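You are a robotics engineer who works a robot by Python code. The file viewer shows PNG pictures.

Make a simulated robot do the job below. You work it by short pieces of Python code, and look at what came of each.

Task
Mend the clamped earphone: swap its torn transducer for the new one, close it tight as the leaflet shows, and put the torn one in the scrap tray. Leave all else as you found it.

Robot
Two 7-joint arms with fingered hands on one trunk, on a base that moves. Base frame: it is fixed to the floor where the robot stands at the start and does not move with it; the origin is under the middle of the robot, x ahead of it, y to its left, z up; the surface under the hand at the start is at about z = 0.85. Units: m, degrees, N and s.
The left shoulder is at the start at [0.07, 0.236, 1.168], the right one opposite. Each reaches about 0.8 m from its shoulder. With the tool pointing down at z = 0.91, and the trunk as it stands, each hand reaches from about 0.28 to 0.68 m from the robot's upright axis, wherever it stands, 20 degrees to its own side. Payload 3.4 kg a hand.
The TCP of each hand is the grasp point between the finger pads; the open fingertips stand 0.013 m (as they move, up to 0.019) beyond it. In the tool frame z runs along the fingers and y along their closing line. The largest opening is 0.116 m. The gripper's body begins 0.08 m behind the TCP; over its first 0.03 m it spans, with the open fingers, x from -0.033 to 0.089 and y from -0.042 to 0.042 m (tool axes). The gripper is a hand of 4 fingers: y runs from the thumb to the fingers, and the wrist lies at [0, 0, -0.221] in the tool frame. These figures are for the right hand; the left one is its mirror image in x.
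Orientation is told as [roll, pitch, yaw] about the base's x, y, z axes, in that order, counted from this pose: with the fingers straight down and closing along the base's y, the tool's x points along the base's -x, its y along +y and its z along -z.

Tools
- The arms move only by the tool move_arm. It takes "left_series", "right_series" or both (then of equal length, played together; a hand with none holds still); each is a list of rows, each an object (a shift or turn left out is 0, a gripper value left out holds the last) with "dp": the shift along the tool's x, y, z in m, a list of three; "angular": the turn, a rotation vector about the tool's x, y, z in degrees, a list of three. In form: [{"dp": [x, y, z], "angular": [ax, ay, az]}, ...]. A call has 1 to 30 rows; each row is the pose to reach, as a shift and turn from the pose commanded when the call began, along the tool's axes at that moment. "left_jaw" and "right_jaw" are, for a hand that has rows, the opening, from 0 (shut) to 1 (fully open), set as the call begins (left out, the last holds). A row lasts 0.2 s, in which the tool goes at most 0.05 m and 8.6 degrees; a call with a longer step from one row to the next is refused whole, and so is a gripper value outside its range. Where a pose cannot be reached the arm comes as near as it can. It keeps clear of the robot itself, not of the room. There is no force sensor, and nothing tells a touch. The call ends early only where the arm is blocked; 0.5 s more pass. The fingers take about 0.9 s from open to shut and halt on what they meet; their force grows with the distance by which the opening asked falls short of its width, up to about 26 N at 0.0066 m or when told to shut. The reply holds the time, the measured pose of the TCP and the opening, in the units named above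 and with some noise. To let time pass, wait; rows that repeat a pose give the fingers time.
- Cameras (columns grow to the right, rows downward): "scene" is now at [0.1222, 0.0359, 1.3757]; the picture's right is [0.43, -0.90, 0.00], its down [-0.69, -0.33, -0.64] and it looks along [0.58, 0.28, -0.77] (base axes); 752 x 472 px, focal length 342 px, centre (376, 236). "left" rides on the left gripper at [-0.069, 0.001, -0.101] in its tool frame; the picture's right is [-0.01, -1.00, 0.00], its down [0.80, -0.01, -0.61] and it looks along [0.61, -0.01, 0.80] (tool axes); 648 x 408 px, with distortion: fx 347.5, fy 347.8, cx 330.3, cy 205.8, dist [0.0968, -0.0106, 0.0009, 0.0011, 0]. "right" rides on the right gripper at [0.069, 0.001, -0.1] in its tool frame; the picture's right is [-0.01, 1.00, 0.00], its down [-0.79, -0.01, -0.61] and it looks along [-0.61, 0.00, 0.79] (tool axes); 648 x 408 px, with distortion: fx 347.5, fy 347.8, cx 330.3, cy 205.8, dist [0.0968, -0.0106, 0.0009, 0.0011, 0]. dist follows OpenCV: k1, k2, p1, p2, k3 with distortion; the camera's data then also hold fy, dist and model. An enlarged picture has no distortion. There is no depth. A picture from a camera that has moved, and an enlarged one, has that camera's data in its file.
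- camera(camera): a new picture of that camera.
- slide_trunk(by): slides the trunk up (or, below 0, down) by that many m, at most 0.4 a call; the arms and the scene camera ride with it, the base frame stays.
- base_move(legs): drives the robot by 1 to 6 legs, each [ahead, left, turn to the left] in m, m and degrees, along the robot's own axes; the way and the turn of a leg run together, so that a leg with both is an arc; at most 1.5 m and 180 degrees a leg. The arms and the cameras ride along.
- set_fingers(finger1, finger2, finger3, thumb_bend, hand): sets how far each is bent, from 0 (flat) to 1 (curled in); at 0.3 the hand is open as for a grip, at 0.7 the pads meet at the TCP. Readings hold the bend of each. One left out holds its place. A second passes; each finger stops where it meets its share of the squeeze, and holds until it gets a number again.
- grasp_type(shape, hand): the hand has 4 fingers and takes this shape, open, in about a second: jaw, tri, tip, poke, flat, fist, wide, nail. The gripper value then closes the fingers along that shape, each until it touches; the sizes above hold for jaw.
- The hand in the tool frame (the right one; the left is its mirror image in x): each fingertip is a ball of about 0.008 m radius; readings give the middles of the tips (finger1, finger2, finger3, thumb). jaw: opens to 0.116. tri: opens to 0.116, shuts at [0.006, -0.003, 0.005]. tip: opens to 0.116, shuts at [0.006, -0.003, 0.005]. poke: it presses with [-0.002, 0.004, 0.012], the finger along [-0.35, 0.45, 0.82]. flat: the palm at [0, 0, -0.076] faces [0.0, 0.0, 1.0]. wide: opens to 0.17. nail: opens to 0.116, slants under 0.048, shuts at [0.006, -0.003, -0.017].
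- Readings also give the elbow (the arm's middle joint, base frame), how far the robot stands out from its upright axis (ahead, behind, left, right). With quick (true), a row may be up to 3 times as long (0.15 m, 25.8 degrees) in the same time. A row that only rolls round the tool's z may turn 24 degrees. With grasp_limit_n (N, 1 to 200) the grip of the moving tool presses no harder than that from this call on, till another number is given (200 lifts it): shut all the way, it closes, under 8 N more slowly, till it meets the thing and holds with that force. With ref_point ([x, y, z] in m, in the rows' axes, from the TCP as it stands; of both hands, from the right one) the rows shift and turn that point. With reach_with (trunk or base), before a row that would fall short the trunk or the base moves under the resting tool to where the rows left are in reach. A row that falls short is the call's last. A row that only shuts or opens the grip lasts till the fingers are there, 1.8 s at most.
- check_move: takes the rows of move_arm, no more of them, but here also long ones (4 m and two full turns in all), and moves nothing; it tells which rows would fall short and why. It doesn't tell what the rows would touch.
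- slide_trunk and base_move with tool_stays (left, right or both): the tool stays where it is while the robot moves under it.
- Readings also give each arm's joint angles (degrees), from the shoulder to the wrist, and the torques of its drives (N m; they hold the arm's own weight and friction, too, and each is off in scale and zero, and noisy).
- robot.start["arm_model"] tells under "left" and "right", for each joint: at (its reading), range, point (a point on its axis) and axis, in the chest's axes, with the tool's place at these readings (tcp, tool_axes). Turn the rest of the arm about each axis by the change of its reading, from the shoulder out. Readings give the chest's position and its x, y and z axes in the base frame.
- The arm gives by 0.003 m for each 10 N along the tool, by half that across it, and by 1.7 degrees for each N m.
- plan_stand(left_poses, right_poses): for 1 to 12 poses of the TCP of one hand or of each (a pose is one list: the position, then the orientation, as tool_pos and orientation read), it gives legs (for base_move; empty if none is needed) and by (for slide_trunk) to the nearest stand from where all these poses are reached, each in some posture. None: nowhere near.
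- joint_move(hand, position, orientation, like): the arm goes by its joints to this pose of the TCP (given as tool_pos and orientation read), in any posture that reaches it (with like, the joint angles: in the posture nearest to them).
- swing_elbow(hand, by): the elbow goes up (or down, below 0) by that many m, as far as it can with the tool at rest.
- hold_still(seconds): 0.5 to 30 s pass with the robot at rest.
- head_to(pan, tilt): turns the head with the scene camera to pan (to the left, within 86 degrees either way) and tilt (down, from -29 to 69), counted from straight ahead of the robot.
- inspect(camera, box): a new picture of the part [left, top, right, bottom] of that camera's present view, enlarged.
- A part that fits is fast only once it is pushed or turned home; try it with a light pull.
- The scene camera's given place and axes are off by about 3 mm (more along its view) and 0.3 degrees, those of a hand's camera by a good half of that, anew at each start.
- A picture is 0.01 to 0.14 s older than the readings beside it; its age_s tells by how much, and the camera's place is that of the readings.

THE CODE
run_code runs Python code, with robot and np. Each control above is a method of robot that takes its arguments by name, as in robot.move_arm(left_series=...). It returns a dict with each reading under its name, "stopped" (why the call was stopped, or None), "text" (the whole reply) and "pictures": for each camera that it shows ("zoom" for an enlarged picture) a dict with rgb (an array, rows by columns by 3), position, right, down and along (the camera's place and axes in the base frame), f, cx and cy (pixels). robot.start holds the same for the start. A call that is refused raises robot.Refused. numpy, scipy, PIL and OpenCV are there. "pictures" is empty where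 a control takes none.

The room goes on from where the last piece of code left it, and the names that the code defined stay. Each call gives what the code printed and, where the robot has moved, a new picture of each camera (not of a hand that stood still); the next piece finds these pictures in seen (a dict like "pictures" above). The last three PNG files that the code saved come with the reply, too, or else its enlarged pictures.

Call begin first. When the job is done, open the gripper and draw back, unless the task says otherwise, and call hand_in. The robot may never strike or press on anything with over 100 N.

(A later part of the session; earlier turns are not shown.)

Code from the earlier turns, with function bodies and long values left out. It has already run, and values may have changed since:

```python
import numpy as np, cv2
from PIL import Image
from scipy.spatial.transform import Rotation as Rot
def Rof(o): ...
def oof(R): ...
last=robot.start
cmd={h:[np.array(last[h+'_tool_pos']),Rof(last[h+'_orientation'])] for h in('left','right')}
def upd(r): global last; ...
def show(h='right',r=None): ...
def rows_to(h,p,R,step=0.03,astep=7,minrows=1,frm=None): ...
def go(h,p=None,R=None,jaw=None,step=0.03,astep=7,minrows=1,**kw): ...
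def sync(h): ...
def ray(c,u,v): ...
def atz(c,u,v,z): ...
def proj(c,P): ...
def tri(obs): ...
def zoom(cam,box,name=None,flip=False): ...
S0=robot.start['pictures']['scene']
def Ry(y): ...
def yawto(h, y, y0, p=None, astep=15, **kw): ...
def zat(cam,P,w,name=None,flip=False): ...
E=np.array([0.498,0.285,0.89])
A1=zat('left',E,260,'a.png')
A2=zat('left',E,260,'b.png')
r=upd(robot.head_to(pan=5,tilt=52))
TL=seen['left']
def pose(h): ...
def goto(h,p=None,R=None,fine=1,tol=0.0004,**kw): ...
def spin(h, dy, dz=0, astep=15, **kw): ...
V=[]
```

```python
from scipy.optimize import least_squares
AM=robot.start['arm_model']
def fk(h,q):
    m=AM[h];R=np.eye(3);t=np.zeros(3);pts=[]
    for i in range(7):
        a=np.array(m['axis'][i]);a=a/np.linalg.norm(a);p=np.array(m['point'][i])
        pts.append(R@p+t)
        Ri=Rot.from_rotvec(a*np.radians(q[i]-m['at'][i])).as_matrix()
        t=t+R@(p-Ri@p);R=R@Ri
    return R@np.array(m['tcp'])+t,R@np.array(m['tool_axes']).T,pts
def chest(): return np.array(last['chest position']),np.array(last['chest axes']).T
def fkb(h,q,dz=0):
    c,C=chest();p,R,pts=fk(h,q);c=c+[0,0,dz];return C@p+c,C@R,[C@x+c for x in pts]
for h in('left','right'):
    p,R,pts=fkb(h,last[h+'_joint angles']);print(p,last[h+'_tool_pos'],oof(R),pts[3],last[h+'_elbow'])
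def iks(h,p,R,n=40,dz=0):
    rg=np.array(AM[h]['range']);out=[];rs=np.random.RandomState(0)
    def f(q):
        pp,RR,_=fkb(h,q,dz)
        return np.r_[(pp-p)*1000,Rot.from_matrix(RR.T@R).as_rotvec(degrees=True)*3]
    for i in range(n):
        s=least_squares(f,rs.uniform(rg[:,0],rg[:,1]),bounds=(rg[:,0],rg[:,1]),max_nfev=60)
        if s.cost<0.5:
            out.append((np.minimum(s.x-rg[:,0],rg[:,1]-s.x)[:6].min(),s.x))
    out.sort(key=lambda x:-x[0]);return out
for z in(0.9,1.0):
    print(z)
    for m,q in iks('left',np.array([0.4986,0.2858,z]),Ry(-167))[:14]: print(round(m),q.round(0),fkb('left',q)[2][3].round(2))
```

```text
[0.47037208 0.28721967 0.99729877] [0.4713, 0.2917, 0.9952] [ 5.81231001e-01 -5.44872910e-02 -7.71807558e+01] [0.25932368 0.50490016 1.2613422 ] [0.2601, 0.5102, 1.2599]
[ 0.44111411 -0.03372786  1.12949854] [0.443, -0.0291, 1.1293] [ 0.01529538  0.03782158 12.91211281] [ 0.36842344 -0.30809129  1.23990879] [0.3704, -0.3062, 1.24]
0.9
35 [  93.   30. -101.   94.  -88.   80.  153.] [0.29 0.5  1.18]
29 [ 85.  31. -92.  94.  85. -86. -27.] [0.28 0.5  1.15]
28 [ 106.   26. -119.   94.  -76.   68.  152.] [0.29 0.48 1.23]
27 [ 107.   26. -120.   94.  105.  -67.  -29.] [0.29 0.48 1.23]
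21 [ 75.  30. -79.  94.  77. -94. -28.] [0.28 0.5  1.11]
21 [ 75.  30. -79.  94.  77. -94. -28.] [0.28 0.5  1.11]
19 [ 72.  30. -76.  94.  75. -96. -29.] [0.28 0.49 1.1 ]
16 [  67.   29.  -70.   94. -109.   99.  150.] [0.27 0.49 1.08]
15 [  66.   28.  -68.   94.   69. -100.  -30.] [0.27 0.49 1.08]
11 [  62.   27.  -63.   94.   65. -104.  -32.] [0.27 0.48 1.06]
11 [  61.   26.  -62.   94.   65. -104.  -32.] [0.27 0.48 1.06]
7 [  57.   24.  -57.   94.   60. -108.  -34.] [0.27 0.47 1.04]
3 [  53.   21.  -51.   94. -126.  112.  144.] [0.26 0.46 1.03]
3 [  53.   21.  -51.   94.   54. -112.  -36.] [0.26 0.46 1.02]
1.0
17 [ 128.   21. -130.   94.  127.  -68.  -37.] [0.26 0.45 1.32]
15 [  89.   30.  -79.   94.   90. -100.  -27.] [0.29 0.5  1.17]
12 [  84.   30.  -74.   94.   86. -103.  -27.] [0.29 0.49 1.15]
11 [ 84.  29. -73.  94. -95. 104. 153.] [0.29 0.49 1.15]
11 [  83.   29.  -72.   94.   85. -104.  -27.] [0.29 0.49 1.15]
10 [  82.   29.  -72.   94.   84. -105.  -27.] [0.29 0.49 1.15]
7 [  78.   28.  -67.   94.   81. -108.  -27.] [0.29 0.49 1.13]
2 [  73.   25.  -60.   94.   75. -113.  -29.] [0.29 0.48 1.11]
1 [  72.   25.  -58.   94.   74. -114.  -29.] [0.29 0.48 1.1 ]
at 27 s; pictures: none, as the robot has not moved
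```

```python
spin('left',-90)
goto('left',[0.36,0.40,1.03],Ry(-167),fine=0)
r=upd(robot.slide_trunk(by=0.05)); show('left'); show('right')
for uv in[(0,170),(100,100),(203,15),(60,130)]: print(uv,atz(S0,*uv,0.85))
pt=np.array([0.38,0.42,1.06])
sol=iks('left',pt,Ry(-167))
for m,q in sol[:10]: print(round(m),q.round(0))
q0=np.array(last['left_joint angles'])
q1=[q for m,q in sol if q[0]>60 and q[4]>0][0]
for s in np.linspace(0,1,9):
    p,R,pts=fkb('left',q0+(q1-q0)*s);print(p.round(3),R[:,2].round(2),pts[3].round(2))
```

```text
left [0.3601, 0.401, 1.0825] [0.0, -0.1, -167.0] open 0.1157 q [-41.6, 116.3, 54.8, 126.4, 111.4, -86.4, -34.2] t 32.0
right [0.4421, -0.0295, 1.1781] [-0.2, 0.1, 12.8] open 0.116 q [113.5, 58.1, -79.8, 119.7, 116.9, -109.1, -22.7] t 32.0
(0, 170) [0.3130554 1.1225331 0.85     ]
(100, 100) [0.63684964 1.20095274 0.85      ]
(203, 15) [1.31878308 1.44656946 0.85      ]
(60, 130) [0.4831295  1.15597794 0.85      ]
22 [-36. 121.  42. 122. 112. -78. -40.]
22 [-30. 125.  34. 122. -65.  74. 138.]
20 [105.  68. -95. 122. -80.  95. 144.]
16 [ 94.  68. -83. 122.  97. -99. -35.]
16 [-24. 131.  26. 122. 121. -68. -46.]
11 [  80.   66.  -67.  122.   94. -104.  -35.]
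4 [-18. 143.  16. 122. 132. -59. -54.]
4 [-18. 143.  16. 122. 132. -59. -54.]
4 [-18. 143.  16. 122. -48.  59. 126.]
3 [  64.   62.  -48.  122.   89. -112.  -34.]
[0.359 0.4   1.083] [-0.  0. -1.] [0.12 0.59 1.31]
[0.35  0.453 1.09 ] [ 0.02  0.03 -1.  ] [0.08 0.59 1.31]
[0.337 0.487 1.089] [ 0.04 -0.   -1.  ] [0.04 0.6  1.29]
[0.33  0.499 1.08 ] [ 0.06 -0.07 -1.  ] [0.03 0.6  1.26]
[0.333 0.493 1.068] [ 0.07 -0.13 -0.99] [0.03 0.6  1.23]
[0.343 0.474 1.058] [ 0.06 -0.18 -0.98] [0.05 0.61 1.21]
[0.357 0.45  1.054] [ 0.04 -0.19 -0.98] [0.07 0.61 1.2 ]
[0.37  0.429 1.055] [ 0.02 -0.13 -0.99] [0.11 0.6  1.21]
[0.38 0.42 1.06] [ 0. -0. -1.] [0.14 0.6  1.23]
at 32 s; pictures: scene, right, left
```

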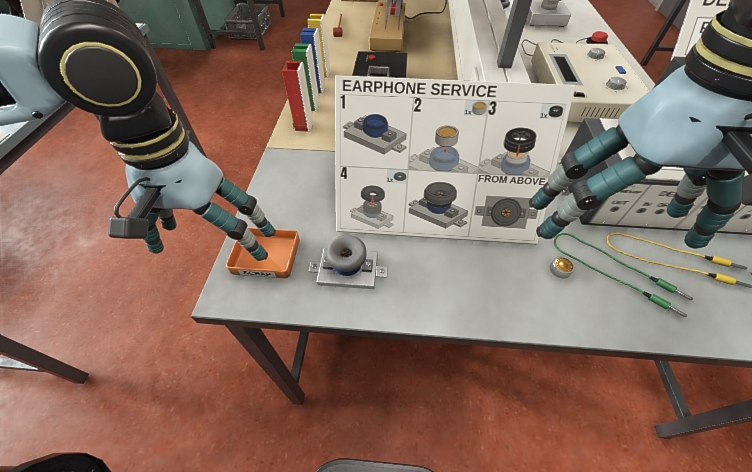

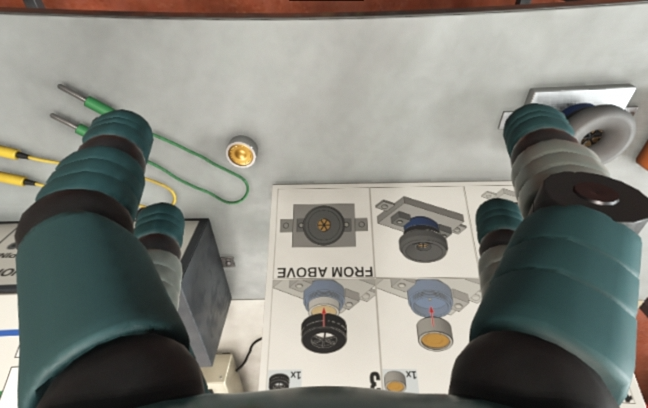

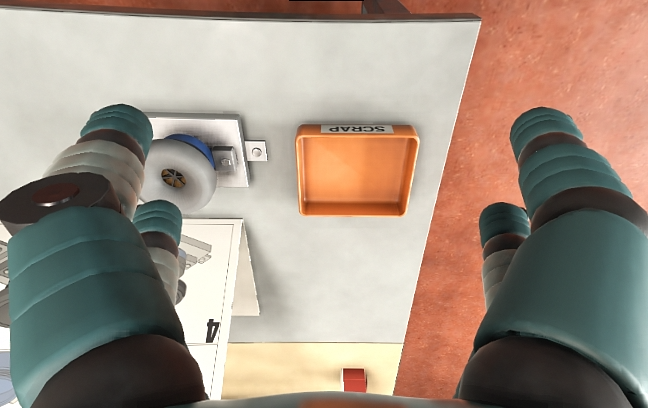

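```python
TL2=seen['left']
r=upd(robot.joint_move(hand='left',position=[0.38,0.42,1.06],orientation=[0,0,-167],like=[97,68,-86,122,97,-98,-35])); show('left')
if last['left_joint angles'][0]>50 and not r['stopped']:
    V=[]
    goto('left',[0.4986,0.2858,0.975],Ry(-167)); show('left')
    V.append((zat('left',E,340,'a.png'),pose('left')))
    spin('left',-90); goto('left',[0.4986,0.2858,0.975],Ry(-257)); show('left')
    V.append((zat('left',E,340,'b.png'),pose('left')))
    spin('left',180); goto('left',[0.4986,0.2858,0.975],Ry(-77)); show('left')
    V.append((zat('left',E,340,'c.png'),pose('left')))
```

```text
left [0.3806, 0.4204, 1.0614] [0.0, -0.2, -167.1] open 0.1157 q [92.4, 67.9, -80.9, 122.3, 96.8, -99.1, -34.9] t 35.8
left [0.4988, 0.2852, 0.9762] [0.0, -0.1, -166.6] open 0.1157 q [86.3, 31.0, -88.9, 94.8, 86.8, -89.4, -25.6] t 38.7
left [0.4975, 0.2856, 0.9752] [-0.2, 0.2, 103.1] open 0.1157 q [87.7, 31.5, -90.4, 95.4, 87.6, -88.2, -115.8] t 41.8
left [0.4984, 0.2863, 0.9753] [0.2, -0.1, -76.9] open 0.1157 q [83.7, 31.3, -86.5, 95.1, 84.4, -90.4, 63.9] t 46.1
at 46 s; pictures: scene, left, a.png, b.png, c.png
```

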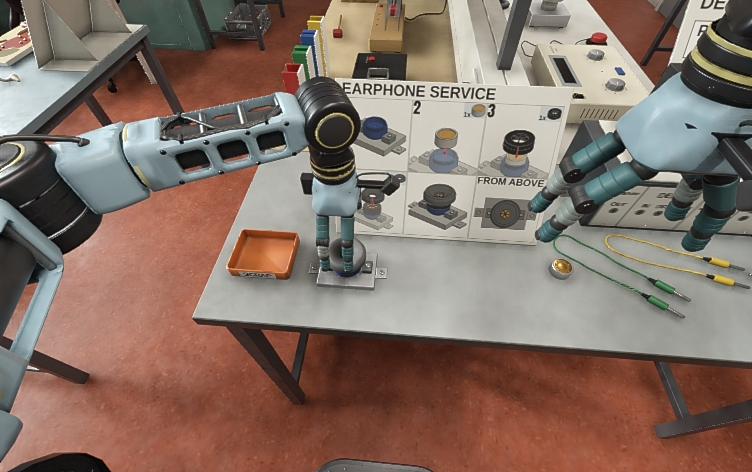

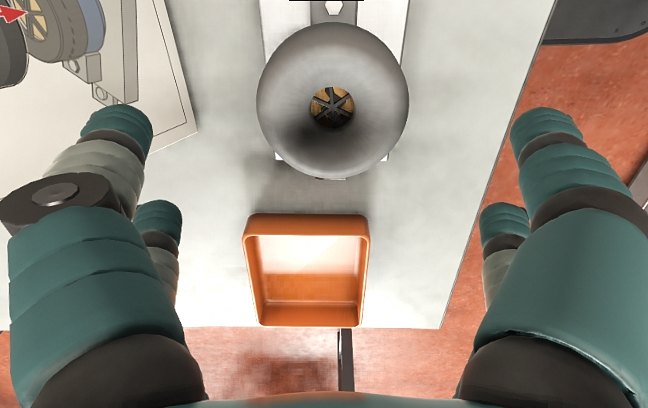

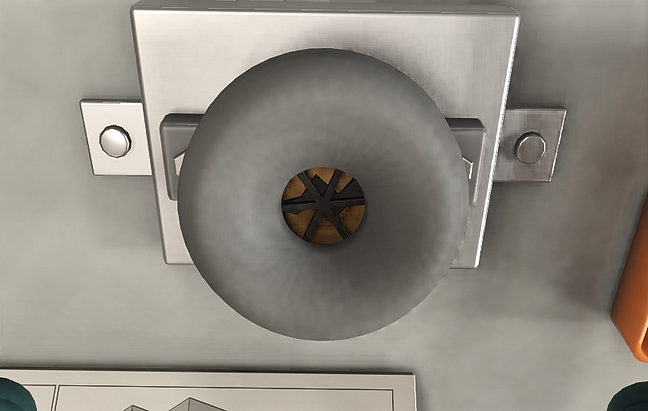

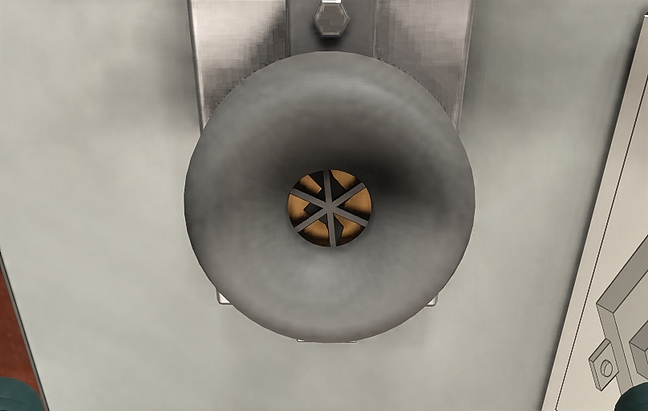

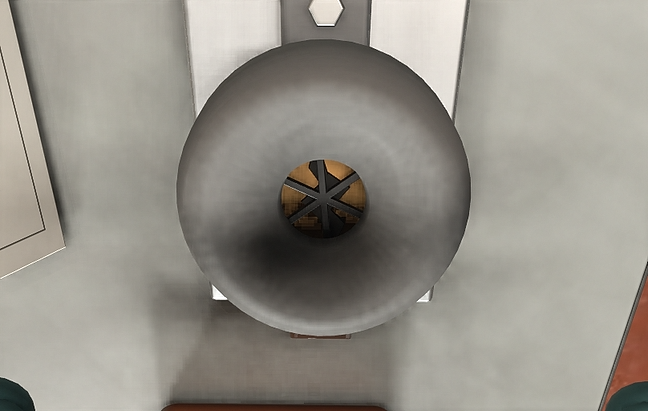

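```python
obs={'grille':[(A1,328,236),(A2,325,262),(V[0][0],324,204),(V[1][0],330,207.5),(V[2][0],322,197)],
'tabL':[(A1,108,149),(A2,83,113),(V[0][0],115,141)],
'tabR':[(A1,546,155),(A2,564,117),(V[0][0],529,148)],
'hexL':[(A1,187,183),(A2,170,171),(V[2][0],326,10)],
'hexR':[(A1,469,186),(A2,480,173),(V[1][0],331,18)],
'pFL':[(A1,133,31),(A2,108,18),(V[0][0],131,9),(V[1][0],218,304)],
'pFR':[(A1,528,35),(A2,548,22),(V[0][0],520,14),(V[2][0],431,302)],
'pBL':[(A1,160,270),(A2,139,224),(V[0][0],164,264),(V[1][0],437,305)],
'pBR':[(A1,493,272),(A2,507,227),(V[0][0],478,267),(V[2][0],213,300)],
'leaf':[(A1,428,375),(A2,436,307),(V[0][0],415,375),(V[2][0],64,247)]}
def corr(c,x):
    c=dict(c);M=np.stack([c['right'],c['down'],c['along']],1)
    c['position']=c['position']+M@x[:3]/1000
    M=M@Rot.from_rotvec(x[3:6],degrees=True).as_matrix()
    c['right'],c['down'],c['along']=M.T;return c
names=list(obs)
P0=np.array([tri(obs[n])[0] for n in names])
for n in names: print(n,tri(obs[n])[0].round(4),np.round(tri(obs[n])[1],4))
def res(x):
    r=[x[:3]/1.5,x[3:6]/0.2,x[6:9]/1.0];P=x[9:].reshape(-1,3)
    for i,n in enumerate(names):
        for c,u,v in obs[n]:
            cc=corr(c,x[:6])
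            if c is A1 or c is A2: cc['position']=cc['position']+x[6:9]/1000
            r.append((proj(cc,P[i]/1000)[0]-[u,v])/1.2)
    return np.concatenate(r)
s=least_squares(res,np.r_[np.zeros(9),P0.ravel()*1000]);print(s.x[:9].round(2),np.sqrt(np.mean(s.fun**2)))
print(np.sqrt(np.diag(np.linalg.inv(s.jac.T@s.jac)))[:12].round(2))
XL=s.x[:6].copy();F={n:p/1000 for n,p in zip(names,s.x[9:].reshape(-1,3))}
for n in F:print(n,F[n].round(4))
print((F['hexL']+F['hexR'])/2,(F['tabL']+F['tabR'])/2)
AX=F['grille'][:2].copy()
def circ(c,r,z,n=200):
    t=np.linspace(0,2*np.pi,n);return np.stack([c[0]+r*np.cos(t),c[1]+r*np.sin(t),z+0*t],1)
def overlay(c,circs,name,sc=2,dots=True):
    im=cv2.resize(np.ascontiguousarray(c['rgb']),None,fx=sc,fy=sc,interpolation=cv2.INTER_CUBIC)
    cols=[(255,0,0),(0,255,0),(0,160,255),(255,255,0),(255,0,255),(0,255,255)]
    for i,(cc,r,z) in enumerate(circs):
        for u,v in proj(c,circ(cc,r,z,90)): cv2.circle(im,(int(round(u*sc)),int(round(v*sc))),1,cols[i%6],-1)
    Image.fromarray(im).save(name)
overlay(corr(A2,XL),[(AX,0.036,0.9),(AX,0.036,0.912),(AX,0.0255,0.882),(AX,0.0255,0.868)],'a.png')
overlay(corr(V[0][0],XL),[(AX,0.036,0.9),(AX,0.036,0.912)],'b.png')
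```

```text
grille [0.4989 0.2855 0.9046] [0.0007 0.0003 0.0009 0.0002 0.0004]
tabL [0.5131 0.2204 0.857 ] [0.0006 0.0003 0.0008]
tabR [0.4838 0.3499 0.8565] [0.0011 0.0001 0.001 ]
hexL [0.5071 0.2469 0.8778] [0.0001 0.0004 0.0004]
hexR [0.4898 0.3248 0.877 ] [0.0007 0.0006 0.0001]
pFL [0.4728 0.2245 0.8637] [0.001  0.0005 0.0013 0.0002]
pFR [0.4483 0.3288 0.8646] [0.0007 0.0005 0.0008 0.0006]
pBL [0.5503 0.2411 0.8617] [0.001  0.0002 0.0012 0.0003]
pBR [0.5239 0.347  0.8639] [0.0004 0.0002 0.001  0.0005]
leaf [0.5781 0.3432 0.8558] [0.0009 0.0007 0.0011 0.0004]
[ 0.62 -0.16 -0.02 -0.    0.1  -0.35  0.22 -1.45  0.57] 0.8918342857582355
[0.5  1.01 1.24 0.14 0.15 0.1  0.25 0.24 0.47 0.19 0.16 1.61]
grille [0.4989 0.2854 0.9047]
tabL [0.5133 0.2204 0.8574]
tabR [0.4832 0.3495 0.8569]
hexL [0.5068 0.2466 0.8787]
hexR [0.4901 0.3248 0.8764]
pFL [0.4734 0.2241 0.8633]
pFR [0.4479 0.3282 0.8648]
pBL [0.5509 0.2413 0.8615]
pBR [0.523  0.3467 0.8645]
leaf [0.5772 0.3433 0.8566]
[0.49846843 0.28570064 0.87753646] [0.49823607 0.28493294 0.85718308]
at 46 s; pictures: a.png, b.png
```

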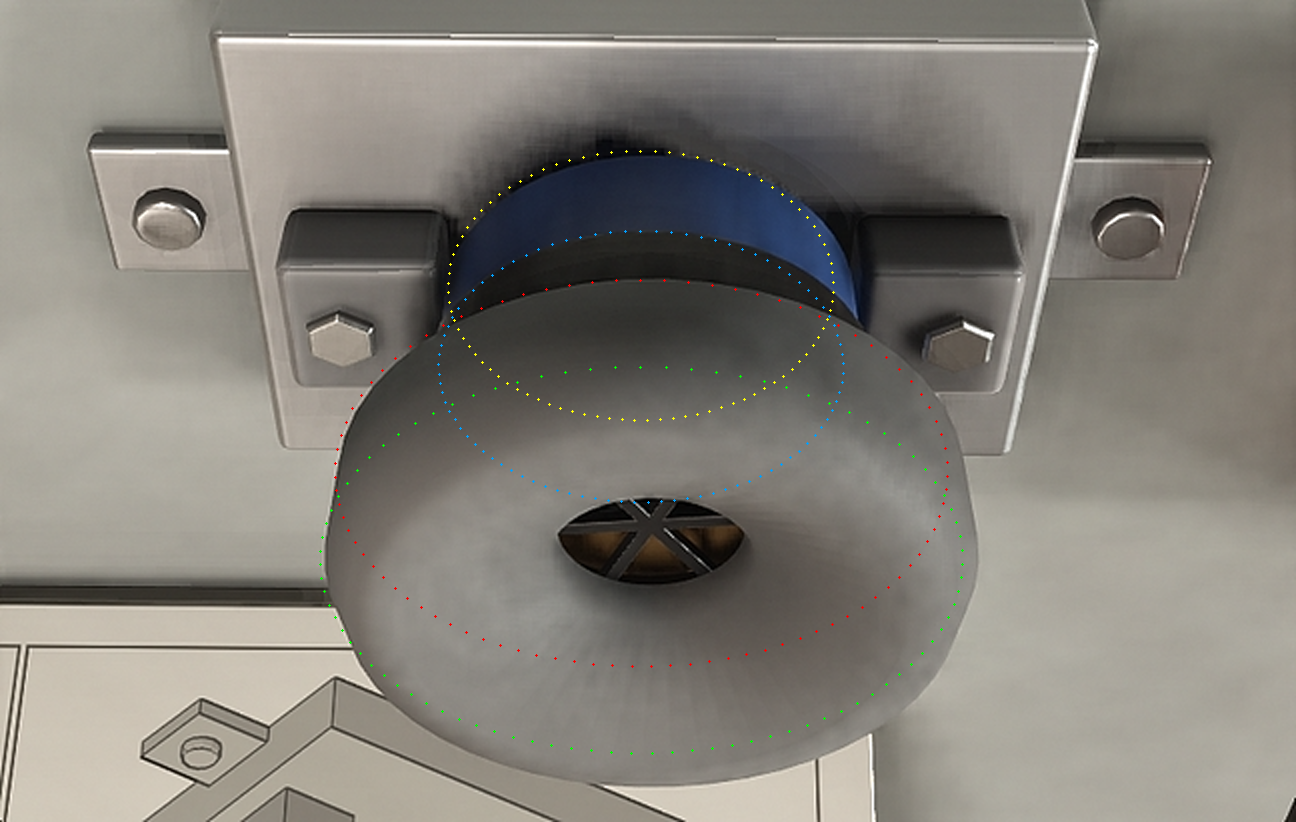

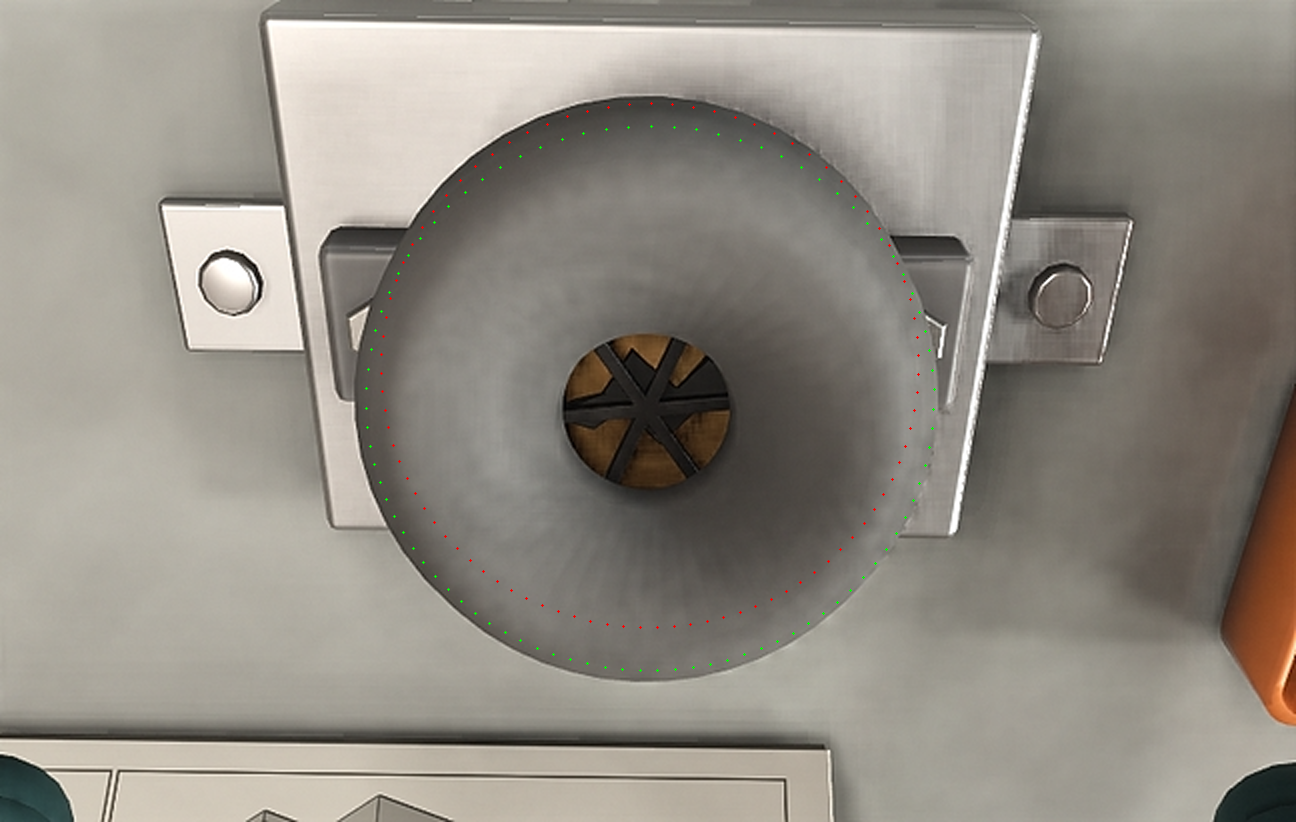

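```python
spin('left',-90); goto('left',[AX[0],AX[1],0.975],Ry(-167))
def jaw(h,v,n=1,**kw):
    r=upd(robot.move_arm(**{h+'_series':[{}]*n,h+'_jaw':v},**kw)); return r
for v in(0.8,0.7,0.6,0.5,0.4,0.3,0.2,0.1,1.0):
    r=jaw('left',v); print(v,r['left_opening'],r['left_fingertips'],r['left_bend'])
def Robs(head,tilt): return Rot.from_euler('z',head,degrees=True).as_matrix()@Rof([0,-tilt,0])
for head in(60,75,90):
    d=np.array([np.cos(np.radians(head)),np.sin(np.radians(head)),0]);p=np.r_[AX,0.905]-0.17*d
    sol=iks('right',p,Robs(head,42),n=20);print(head,p)
    for m,q in sol[:5]: print(round(m),q.round(0),fkb('right',q)[2][3].round(2))
```

```text
0.8 0.0921 [[-0.0192, 0.0525, 0.0037], [0.0191, 0.0526, 0.0042], [0.019, -0.0543, 0.0051], [-0.0189, -0.0537, 0.0054]] [0.39, 0.39, 0.38, 0.38]
0.7 0.0801 [[-0.0192, 0.0475, 0.0043], [0.0185, 0.049, 0.0037], [0.0186, -0.0488, 0.0044], [-0.0189, -0.0484, 0.005]] [0.42, 0.42, 0.42, 0.42]
0.6 0.069 [[-0.0183, 0.0417, 0.0055], [0.0197, 0.0421, 0.0048], [0.0191, -0.0422, 0.0042], [-0.0185, -0.0429, 0.0051]] [0.46, 0.46, 0.47, 0.46]
0.5 0.0576 [[-0.0191, 0.0372, 0.0047], [0.0195, 0.0373, 0.0059], [0.019, -0.0355, 0.0052], [-0.0188, -0.0362, 0.0051]] [0.5, 0.5, 0.5, 0.5]
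0.4 0.0462 [[-0.0185, 0.0309, 0.0043], [0.0198, 0.0316, 0.0035], [0.0195, -0.0309, 0.0053], [-0.0192, -0.0316, 0.0049]] [0.54, 0.54, 0.54, 0.54]
0.3 0.0343 [[-0.0195, 0.0251, 0.0037], [0.0195, 0.0249, 0.0043], [0.0191, -0.025, 0.0048], [-0.0193, -0.0247, 0.0049]] [0.59, 0.59, 0.58, 0.58]
0.2 0.0225 [[-0.0192, 0.0172, 0.0037], [0.0196, 0.0167, 0.0028], [0.0187, -0.0173, 0.0044], [-0.0191, -0.0175, 0.0042]] [0.65, 0.65, 0.64, 0.63]
0.1 0.0102 [[-0.0189, 0.0124, 0.0037], [0.0186, 0.0125, 0.0039], [0.0196, -0.0113, 0.0037], [-0.0186, -0.0129, 0.0045]] [0.67, 0.67, 0.67, 0.66]
1.0 0.1154 [[-0.0185, 0.0658, 0.004], [0.0193, 0.066, 0.0041], [0.0188, -0.0661, 0.0045], [-0.0193, -0.0658, 0.0051]] [0.3, 0.3, 0.3, 0.3]
60 [0.41391785 0.13820808 0.905     ]
6 [  84.   48. -119.  138.   19.  -49.  -19.] [ 0.41 -0.27  1.18]
6 [  82.   49. -117.  138.   20.  -50.  -21.] [ 0.41 -0.27  1.17]
6 [ 38.  52. -75. 138.  24. -60. -50.] [ 0.34 -0.29  1.07]
6 [ 21.  48. -59. 138.  24. -64. -62.] [ 0.3  -0.29  1.03]
6 [  9.  41. -48. 138.  23. -68. -72.] [ 0.26 -0.28  1.  ]
75 [0.45491861 0.12122501 0.905     ]
15 [  75.   59. -104.  129.   52.  -34.  -70.] [ 0.37 -0.31  1.16]
15 [ 56.  60. -85. 129.  54. -41. -78.] [ 0.35 -0.32  1.12]
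15 [ 55.  60. -84. 129.  54. -41. -78.] [ 0.35 -0.32  1.12]
15 [ 52.  60. -81. 129.  54. -42. -80.] [ 0.35 -0.32  1.12]
15 [ 15.  46. -40. 129.  51. -61. -98.] [ 0.28 -0.29  1.02]
90 [0.49891785 0.1154324  0.905     ]
31 [ 58.  56. -79. 113. -92.  44.  59.] [ 0.37 -0.3   1.12]
31 [  36.   50.  -53.  113. -101.   57.   57.] [ 0.34 -0.29  1.07]
31 [  33.   49.  -50.  113.   78.  -59. -124.] [ 0.33 -0.29  1.06]
30 [  90.   54. -117.  113.  103.  -27. -124.] [ 0.4  -0.29  1.2 ]
30 [  90.   54. -117.  113.  103.  -27. -124.] [ 0.4  -0.29  1.2 ]
at 59 s; pictures: scene, left
```

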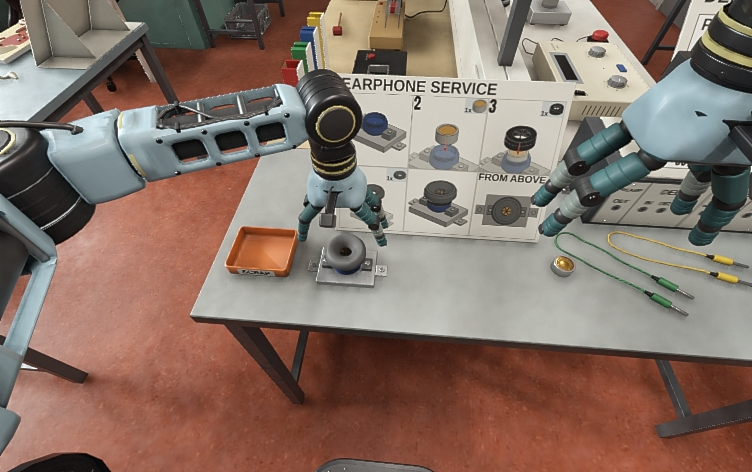

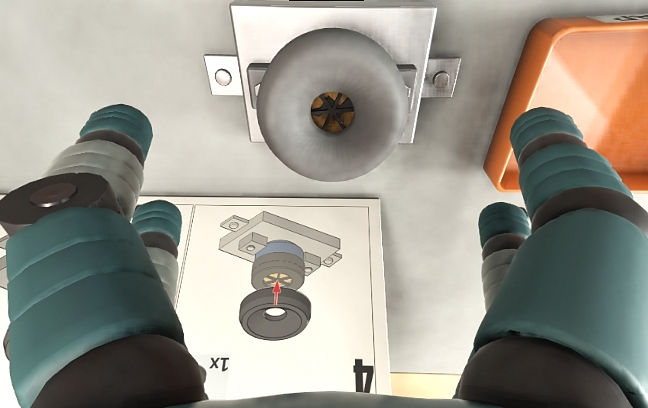

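```python
goto('right',[0.46,-0.02,1.04],Ry(13),fine=0)
goto('right',[0.47,0.02,1.0],Robs(80,42),fine=0); show('right')
d=np.array([np.cos(np.radians(80)),np.sin(np.radians(80)),0]);POBS=np.r_[AX,0.90]-0.19*d
goto('right',POBS,Robs(80,42),fine=0); show('right')
B0=zat('right',E,160,'a.png',True)
```

```text
right [0.4712, 0.0187, 1.0009] [-0.2, -42.2, 80.1] open 0.116 q [81.7, 86.2, -91.6, 135.0, 99.7, -43.7, -116.2] t 64.3
right [0.4657, 0.0979, 0.899] [0.1, -42.2, 80.1] open 0.116 q [75.4, 64.2, -104.2, 126.2, 69.2, -30.0, -91.9] t 66.0
at 66 s; pictures: scene, right, a.png
```

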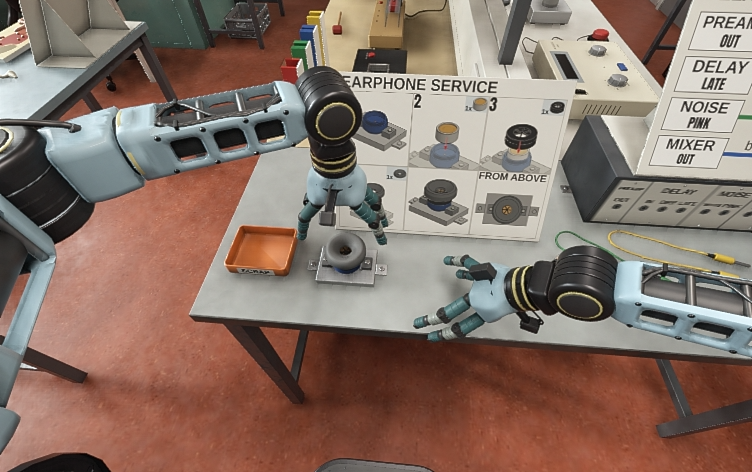

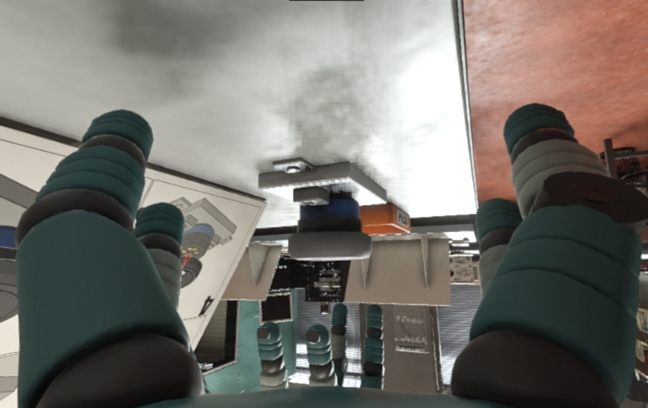

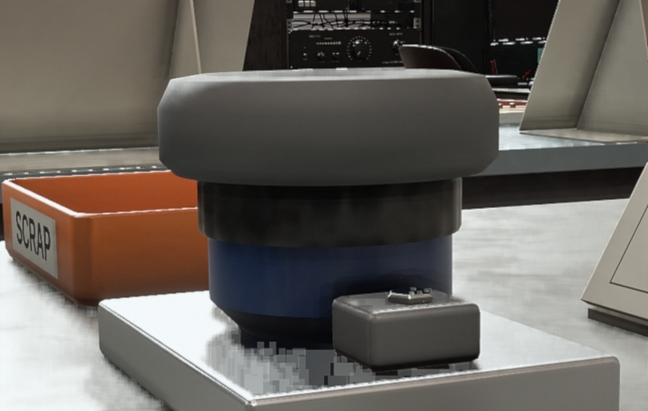

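```python
def side(c,u,v,ax=None,flip=True):
    ax=AX if ax is None else ax
    H,W=c['rgb'].shape[:2]
    if flip:u,v=W-1-u,H-1-v
    o,d=ray(c,u,v);t=((ax-o[:2])@d[:2])/(d[:2]@d[:2]);P=o+t*d
    n=np.array([d[1],-d[0]]);n/=np.linalg.norm(n)
    return round(float((P[:2]-ax)@n*1000),1),round(float(P[2]*1000),1)
for n,uv in dict(cushTopL=(172,79),cushTopR=(486,76),cushL=(158,105),cushR=(498,103),cushL2=(160,158),cushR2=(498,155),capBotL=(199,228),capBotR=(461,228),shellL=(210,295),shellR=(452,290)).items(): print(n,side(B0,*uv))
print(B0['position'],B0['f'])
goto('left',[AX[0],AX[1],0.94],Ry(-167),fine=0)
goto('left',[AX[0],AX[1],0.911],Ry(-167),step=0.01); show('left')
B=zat('right',E,220,'a.png',True)
```

```text
cushTopL (-32.5, 917.0)
cushTopR (34.8, 917.2)
cushL (-35.6, 911.6)
cushR (37.4, 911.5)
cushL2 (-35.5, 900.2)
cushR2 (37.6, 900.4)
capBotL (-27.5, 884.8)
capBotR (29.8, 884.5)
shellL (-25.4, 869.9)
shellR (28.0, 870.7)
[ 0.4448 -0.0179  0.9275] 1415.2
left [0.4989, 0.2852, 0.9111] [0.3, 0.0, -166.9] open 0.1154 q [81.2, 30.3, -92.5, 92.7, 82.1, -83.1, -26.8] t 68.7
at 69 s; pictures: scene, left, a.png
```

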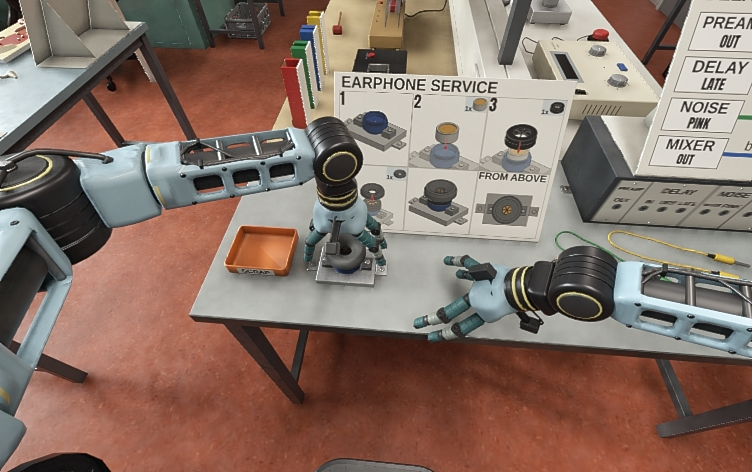

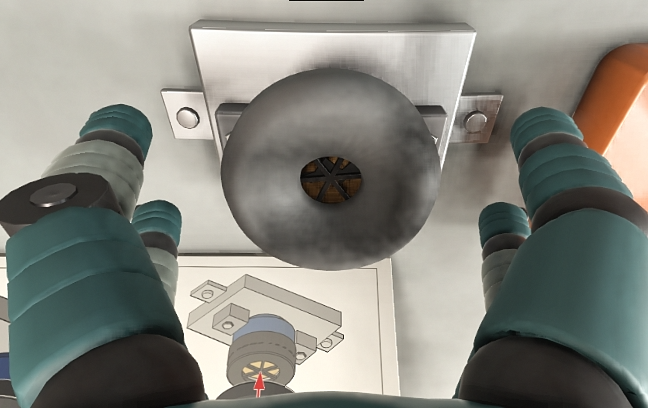

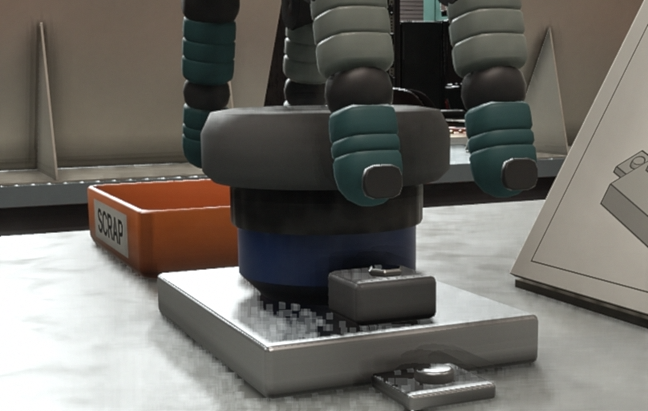

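```python
r=jaw('left',0.72)
r=jaw('left',0.0,grasp_limit_n=15); show('left'); print(r['left_fingertips'],r['left_bend'],r['left_joint torques'])
B=zat('right',E,220,'a.png',True)
```

```text
left [0.4991, 0.285, 0.911] [0.5, 0.0, -167.0] open 0.0577 q [81.2, 30.4, -92.4, 92.8, 82.1, -82.9, -26.9] t 71.6
[[-0.0192, 0.0385, 0.0053], [0.0197, 0.0363, 0.0052], [0.0187, -0.0368, 0.0048], [-0.0194, -0.0368, 0.0048]] [0.49, 0.51, 0.5, 0.49] [11.43, 1.11, 7.23, 1.09, 0.0, -0.08, 0.02]
at 72 s; pictures: scene, left, a.png
```

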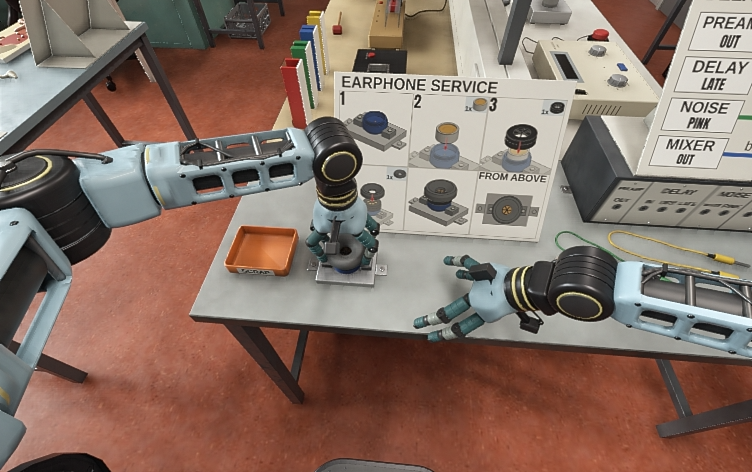

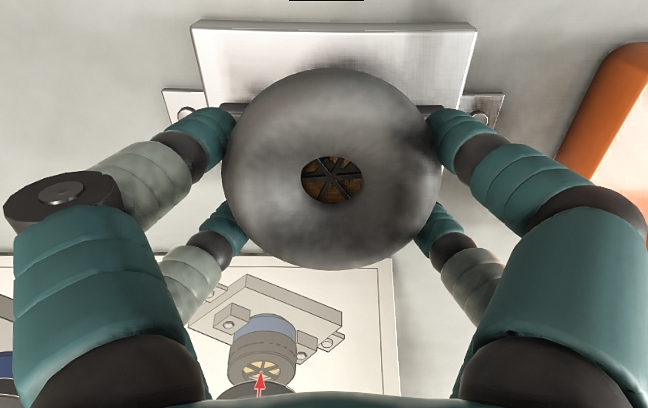

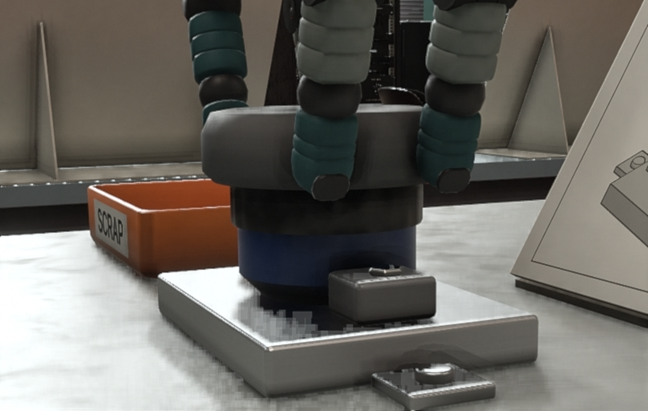

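```python
def rel(h,dz=0,dx=0,dy=0,n=1,dyaw=0,**kw):
    # shift in base axes relative to the commanded pose
    R=pose(h)[1];d=R.T@np.array([dx,dy,dz]);a=R.T@np.array([0,0,dyaw])
    rows=[{'dp':(d*i/n).tolist(),'angular':(a*i/n).tolist()} for i in range(1,n+1)]
    r=upd(robot.move_arm(**{h+'_series':rows},**kw));return r
def st(h='left'):
    print(last[h+'_tool_pos'],last[h+'_orientation'],last[h+'_opening'],'tq',last[h+'_joint torques'],'t',last['clock'])
G_cush=pose('left')
for i in range(3):
    rel('left',0.003,n=3); st()
B=zat('right',E,220,'a.png',True)
print(last['left_fingertips'])
```

```text
[0.4993, 0.2849, 0.9114] [0.5, -0.1, -167.0] 0.0577 tq [15.23, -0.57, 11.08, 0.5, -0.36, 0.22, -0.02] t 72.3
[0.5001, 0.2838, 0.9163] [0.5, 0.0, -166.9] 0.0575 tq [11.8, 0.73, 7.38, 1.17, -0.03, -0.04, -0.01] t 73.2
[0.4986, 0.2842, 0.918] [0.5, 0.0, -166.9] 0.0575 tq [11.96, 0.73, 7.55, 1.12, 0.04, -0.06, -0.09] t 74.2
[[-0.0192, 0.0385, 0.0053], [0.0197, 0.0363, 0.0052], [0.0187, -0.0368, 0.0048], [-0.0194, -0.0368, 0.0048]]
at 74 s; pictures: scene, left, a.png
```

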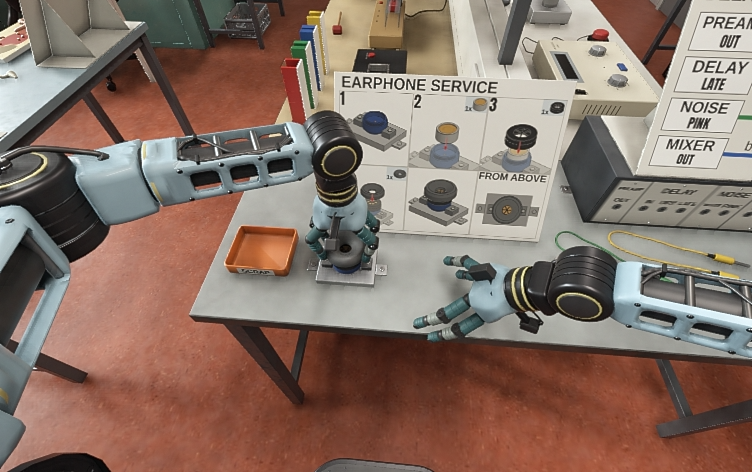

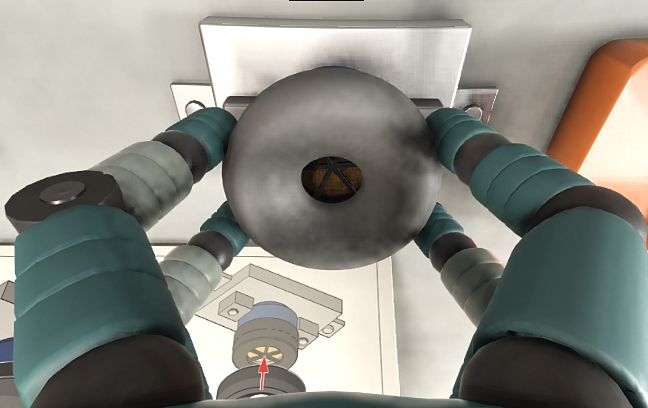

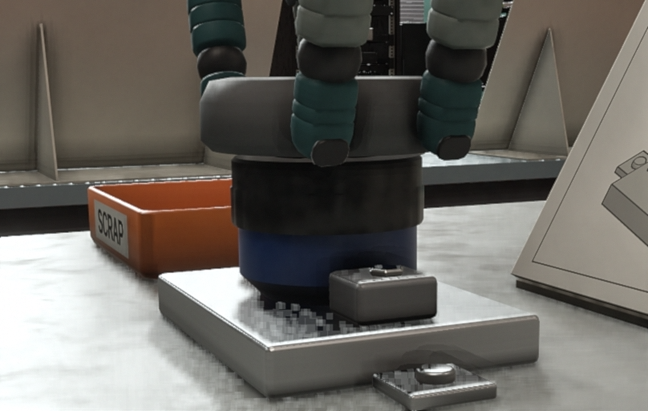

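```python
rel('left',0.012,n=4); goto('left',[AX[0],AX[1],0.96],Ry(-167),fine=0,step=0.015)
B1=zat('right',E,160,'a.png',True)
th=np.radians(12.9);UV=np.array([[np.cos(th),np.sin(th)],[-np.sin(th),np.cos(th)]])
def uv(P): return (UV@np.array(P)[:2]).round(4)
def xy(u,v): return UV.T@np.array([u,v])
print('axis',uv(AX))
for n,a,b in[('trayFR',(297,134),(243,112)),('trayFL',(420,135),(389,152)),('trayBL',(404,215),(355,241)),('trayBR',(300,215),(231,219)),('corner',(481,20),(485,33))]:
    P,e=tri([(TL2,*a),(TL,*b)]);print(n,P.round(3),uv(P),np.round(e,4),uv(atz(TL2,*a,0.875)))
print(uv(atz(TL2,481,20,0.85)),uv(atz(TL2,200,19,0.85)),uv(atz(TL2,402,342,0.85)))
print({n:uv(F[n]) for n in F})
```

```text
axis [0.55   0.1668]
trayFR [0.43  0.39  0.898] [0.5059 0.2842] [0.003 0.003] [0.5201 0.2811]
trayFL [0.458 0.543 0.777] [0.5675 0.4267] [0.0002 0.0002] [0.5204 0.3987]
trayBL [0.519 0.528 0.868] [0.6239 0.3989] [0.0004 0.0004] [0.6184 0.3974]
trayBR [0.548 0.411 0.867] [0.6257 0.2784] [0.0007 0.0007] [0.6196 0.2797]
corner [0.322 0.526 0.842] [0.4311 0.4404] [0.0001 0.0001] [0.4255 0.4279]
[0.4298 0.4374] [0.4308 0.2034] [0.9085 0.4366]
{'grille': array([0.55  , 0.1668]), 'tabL': array([0.5495, 0.1002]), 'tabR': array([0.549 , 0.2328]), 'hexL': array([0.5491, 0.1272]), 'hexR': array([0.5503, 0.2072]), 'pFL': array([0.5115, 0.1128]), 'pFR': array([0.5098, 0.22  ]), 'pBL': array([0.5909, 0.1122]), 'pBR': array([0.5872, 0.2212]), 'leaf': array([0.6393, 0.2058])}
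at 77 s; pictures: scene, left, a.png
```

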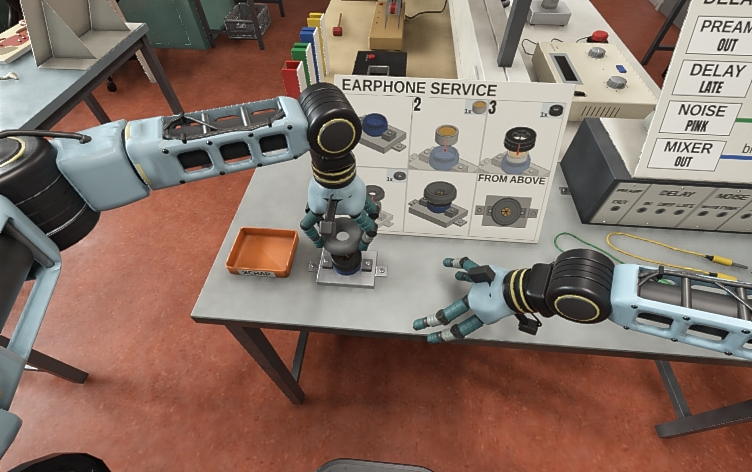

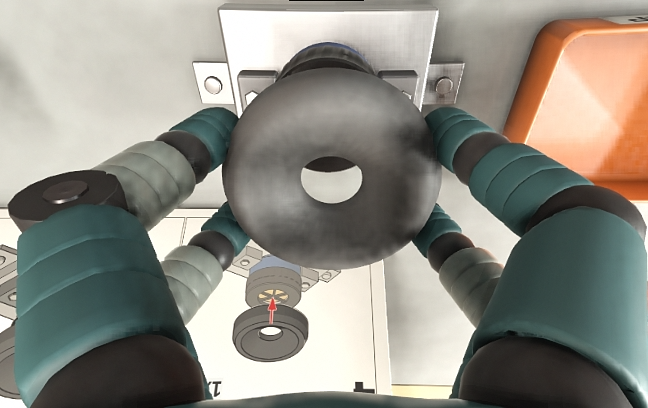

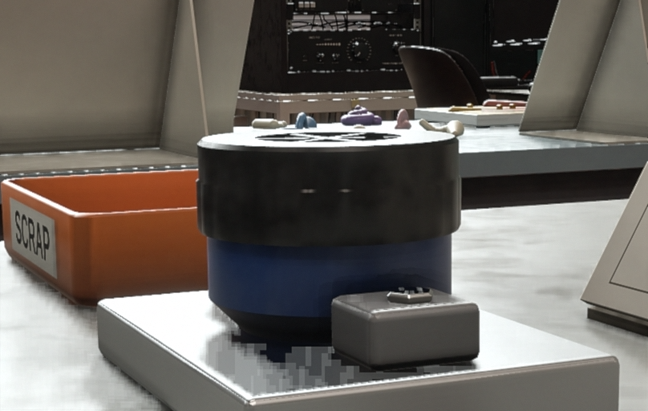

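```python
for n,a in dict(capTopL=(198,147),capTopR=(458,145),top=(328,137),ridgeL=(197,183),capBotL=(199,228),capBotR=(461,228)).items(): print(n,side(B1,*a))
PC=xy(0.476,0.365)
goto('left',[*PC,0.96],Ry(-167),fine=0,step=0.02)
goto('left',[*PC,0.89],Ry(-167),fine=0,step=0.015); st()
goto('left',[*PC,0.871],Ry(-167),step=0.006); st()
z=zat('scene',np.r_[PC,0.86],130,'a.png')
```

```text
capTopL (-27.1, 902.3)
capTopR (29.1, 902.4)
top (1.0, 904.1)
ridgeL (-27.5, 894.5)
capBotL (-27.3, 884.7)
capBotR (29.9, 884.4)
[0.3834, 0.4598, 0.8899] [0.1, -0.1, -166.9] 0.0561 tq [7.32, 2.84, 6.7, 1.2, -0.06, 0.03, -0.06] t 82.3
[0.3825, 0.4619, 0.8704] [0.1, -0.1, -166.9] 0.0561 tq [7.87, 2.19, 6.75, 1.51, -0.03, -0.02, -0.04] t 84.7
at 85 s; pictures: scene, left, a.png
```

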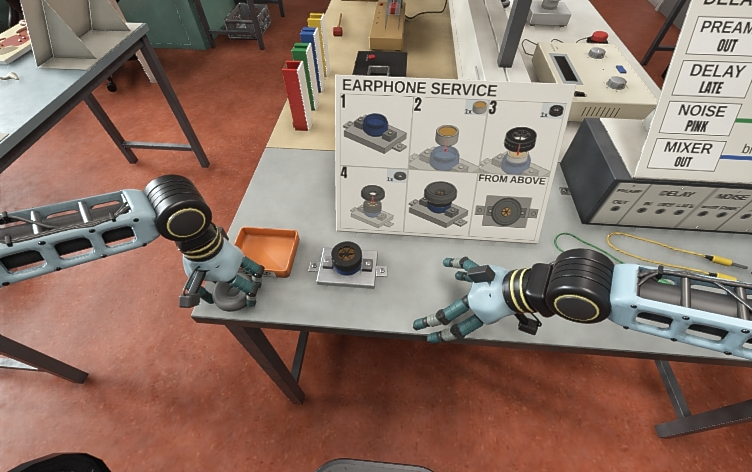

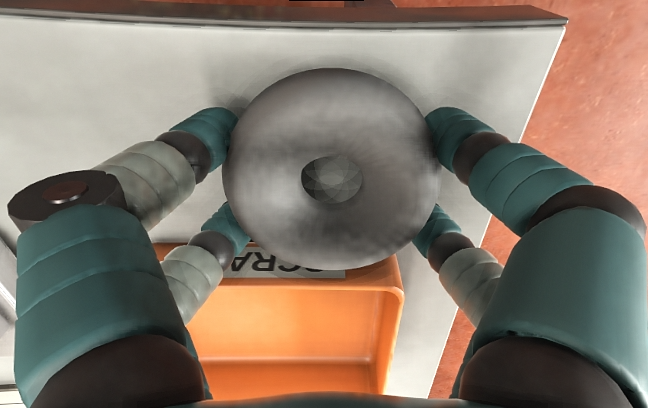

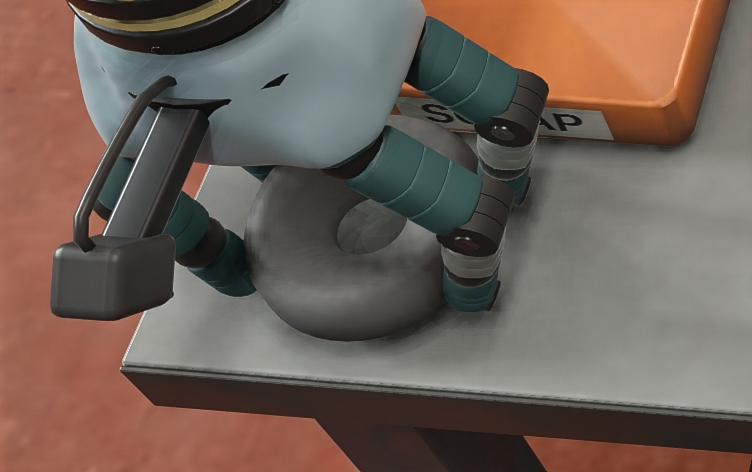

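```python
def Fest(h='left',ref=None):
    q=np.array(last[h+'_joint angles'],float);tq=np.array(last[h+'_joint torques'])
    p0,Ra,_=fkb(h,q);J=np.zeros((6,7))
    for i in range(7):
        d=np.zeros(7);d[i]=0.01;p,R,_=fkb(h,q+d)
        J[:3,i]=(p-p0)/np.radians(0.01);J[3:,i]=Rot.from_matrix(R@Ra.T).as_rotvec()/np.radians(0.01)
    if ref is None: return tq
    w=np.array([1,1,1,1,3,3,3.])
    return np.linalg.lstsq(J[:3].T*w[:,None],(tq-ref)*w,rcond=None)[0].round(1)   # force of the hand on the world
ref=Fest()
for i in range(6):
    rel('left',-0.0013,n=2); f=Fest(ref=ref); print(last['left_tool_pos'],f)
    if f[2]<-3.5: break
```

```text
[0.382, 0.4636, 0.8691] [ 0.   0.2 -0.5]
[0.3818, 0.4627, 0.8693] [-0.   0.3 -0.3]
[0.3814, 0.4627, 0.8676] [-0.4  0.5 -0. ]
[0.3817, 0.462, 0.8659] [-0.2  0.2 -0.4]
[0.3813, 0.4628, 0.8658] [-0.2  0.4 -0.1]
[0.3822, 0.4635, 0.862] [-0.1 -0.  -1.3]
at 91 s; pictures: scene, left
```

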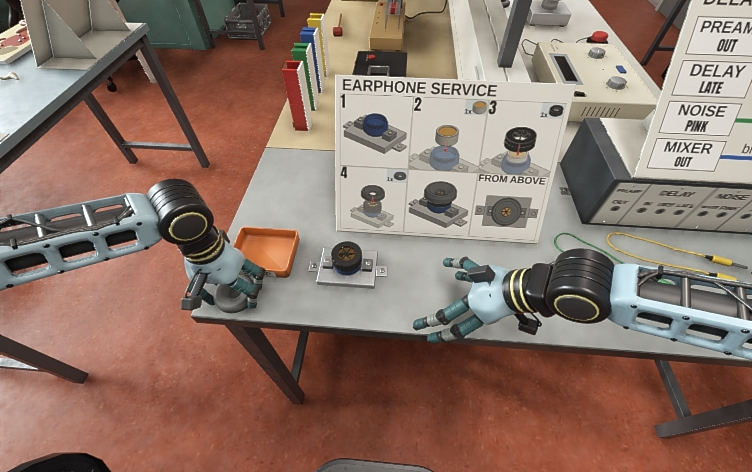

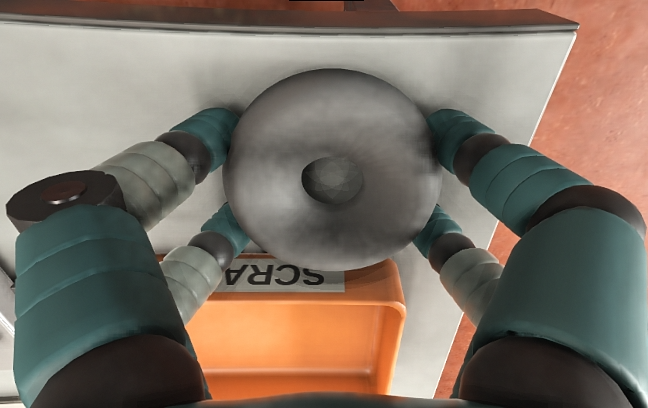

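```python
r=jaw('left',0.62,n=2); r=jaw('left',0.75,n=2); st(); G_cush_tab=pose('left')
Ctab=robot.camera(camera='left')['pictures']['left']; Image.fromarray(Ctab['rgb']).save('a.png')
rel('left',0.04,n=4); goto('left',[*PC,0.96],Ry(-167),fine=0)
Cc=zat('left',np.r_[PC,0.86],300,'b.png')
goto('left',[*AX,0.96],Ry(-167),fine=0,step=0.025)
C0=zat('left',np.r_[AX,0.904],240,'c.png'); st()
```

```text
[0.3822, 0.4635, 0.8619] [0.1, -0.1, -166.9] 0.0857 tq [7.63, 2.69, 6.53, 1.36, -0.03, -0.02, -0.05] t 93.5
[0.4995, 0.2839, 0.9608] [-0.4, -0.1, -167.3] 0.0857 tq [11.55, -0.67, 7.55, 0.97, -0.07, 0.05, -0.02] t 98.3
at 98 s; pictures: scene, left, a.png, b.png, c.png
```

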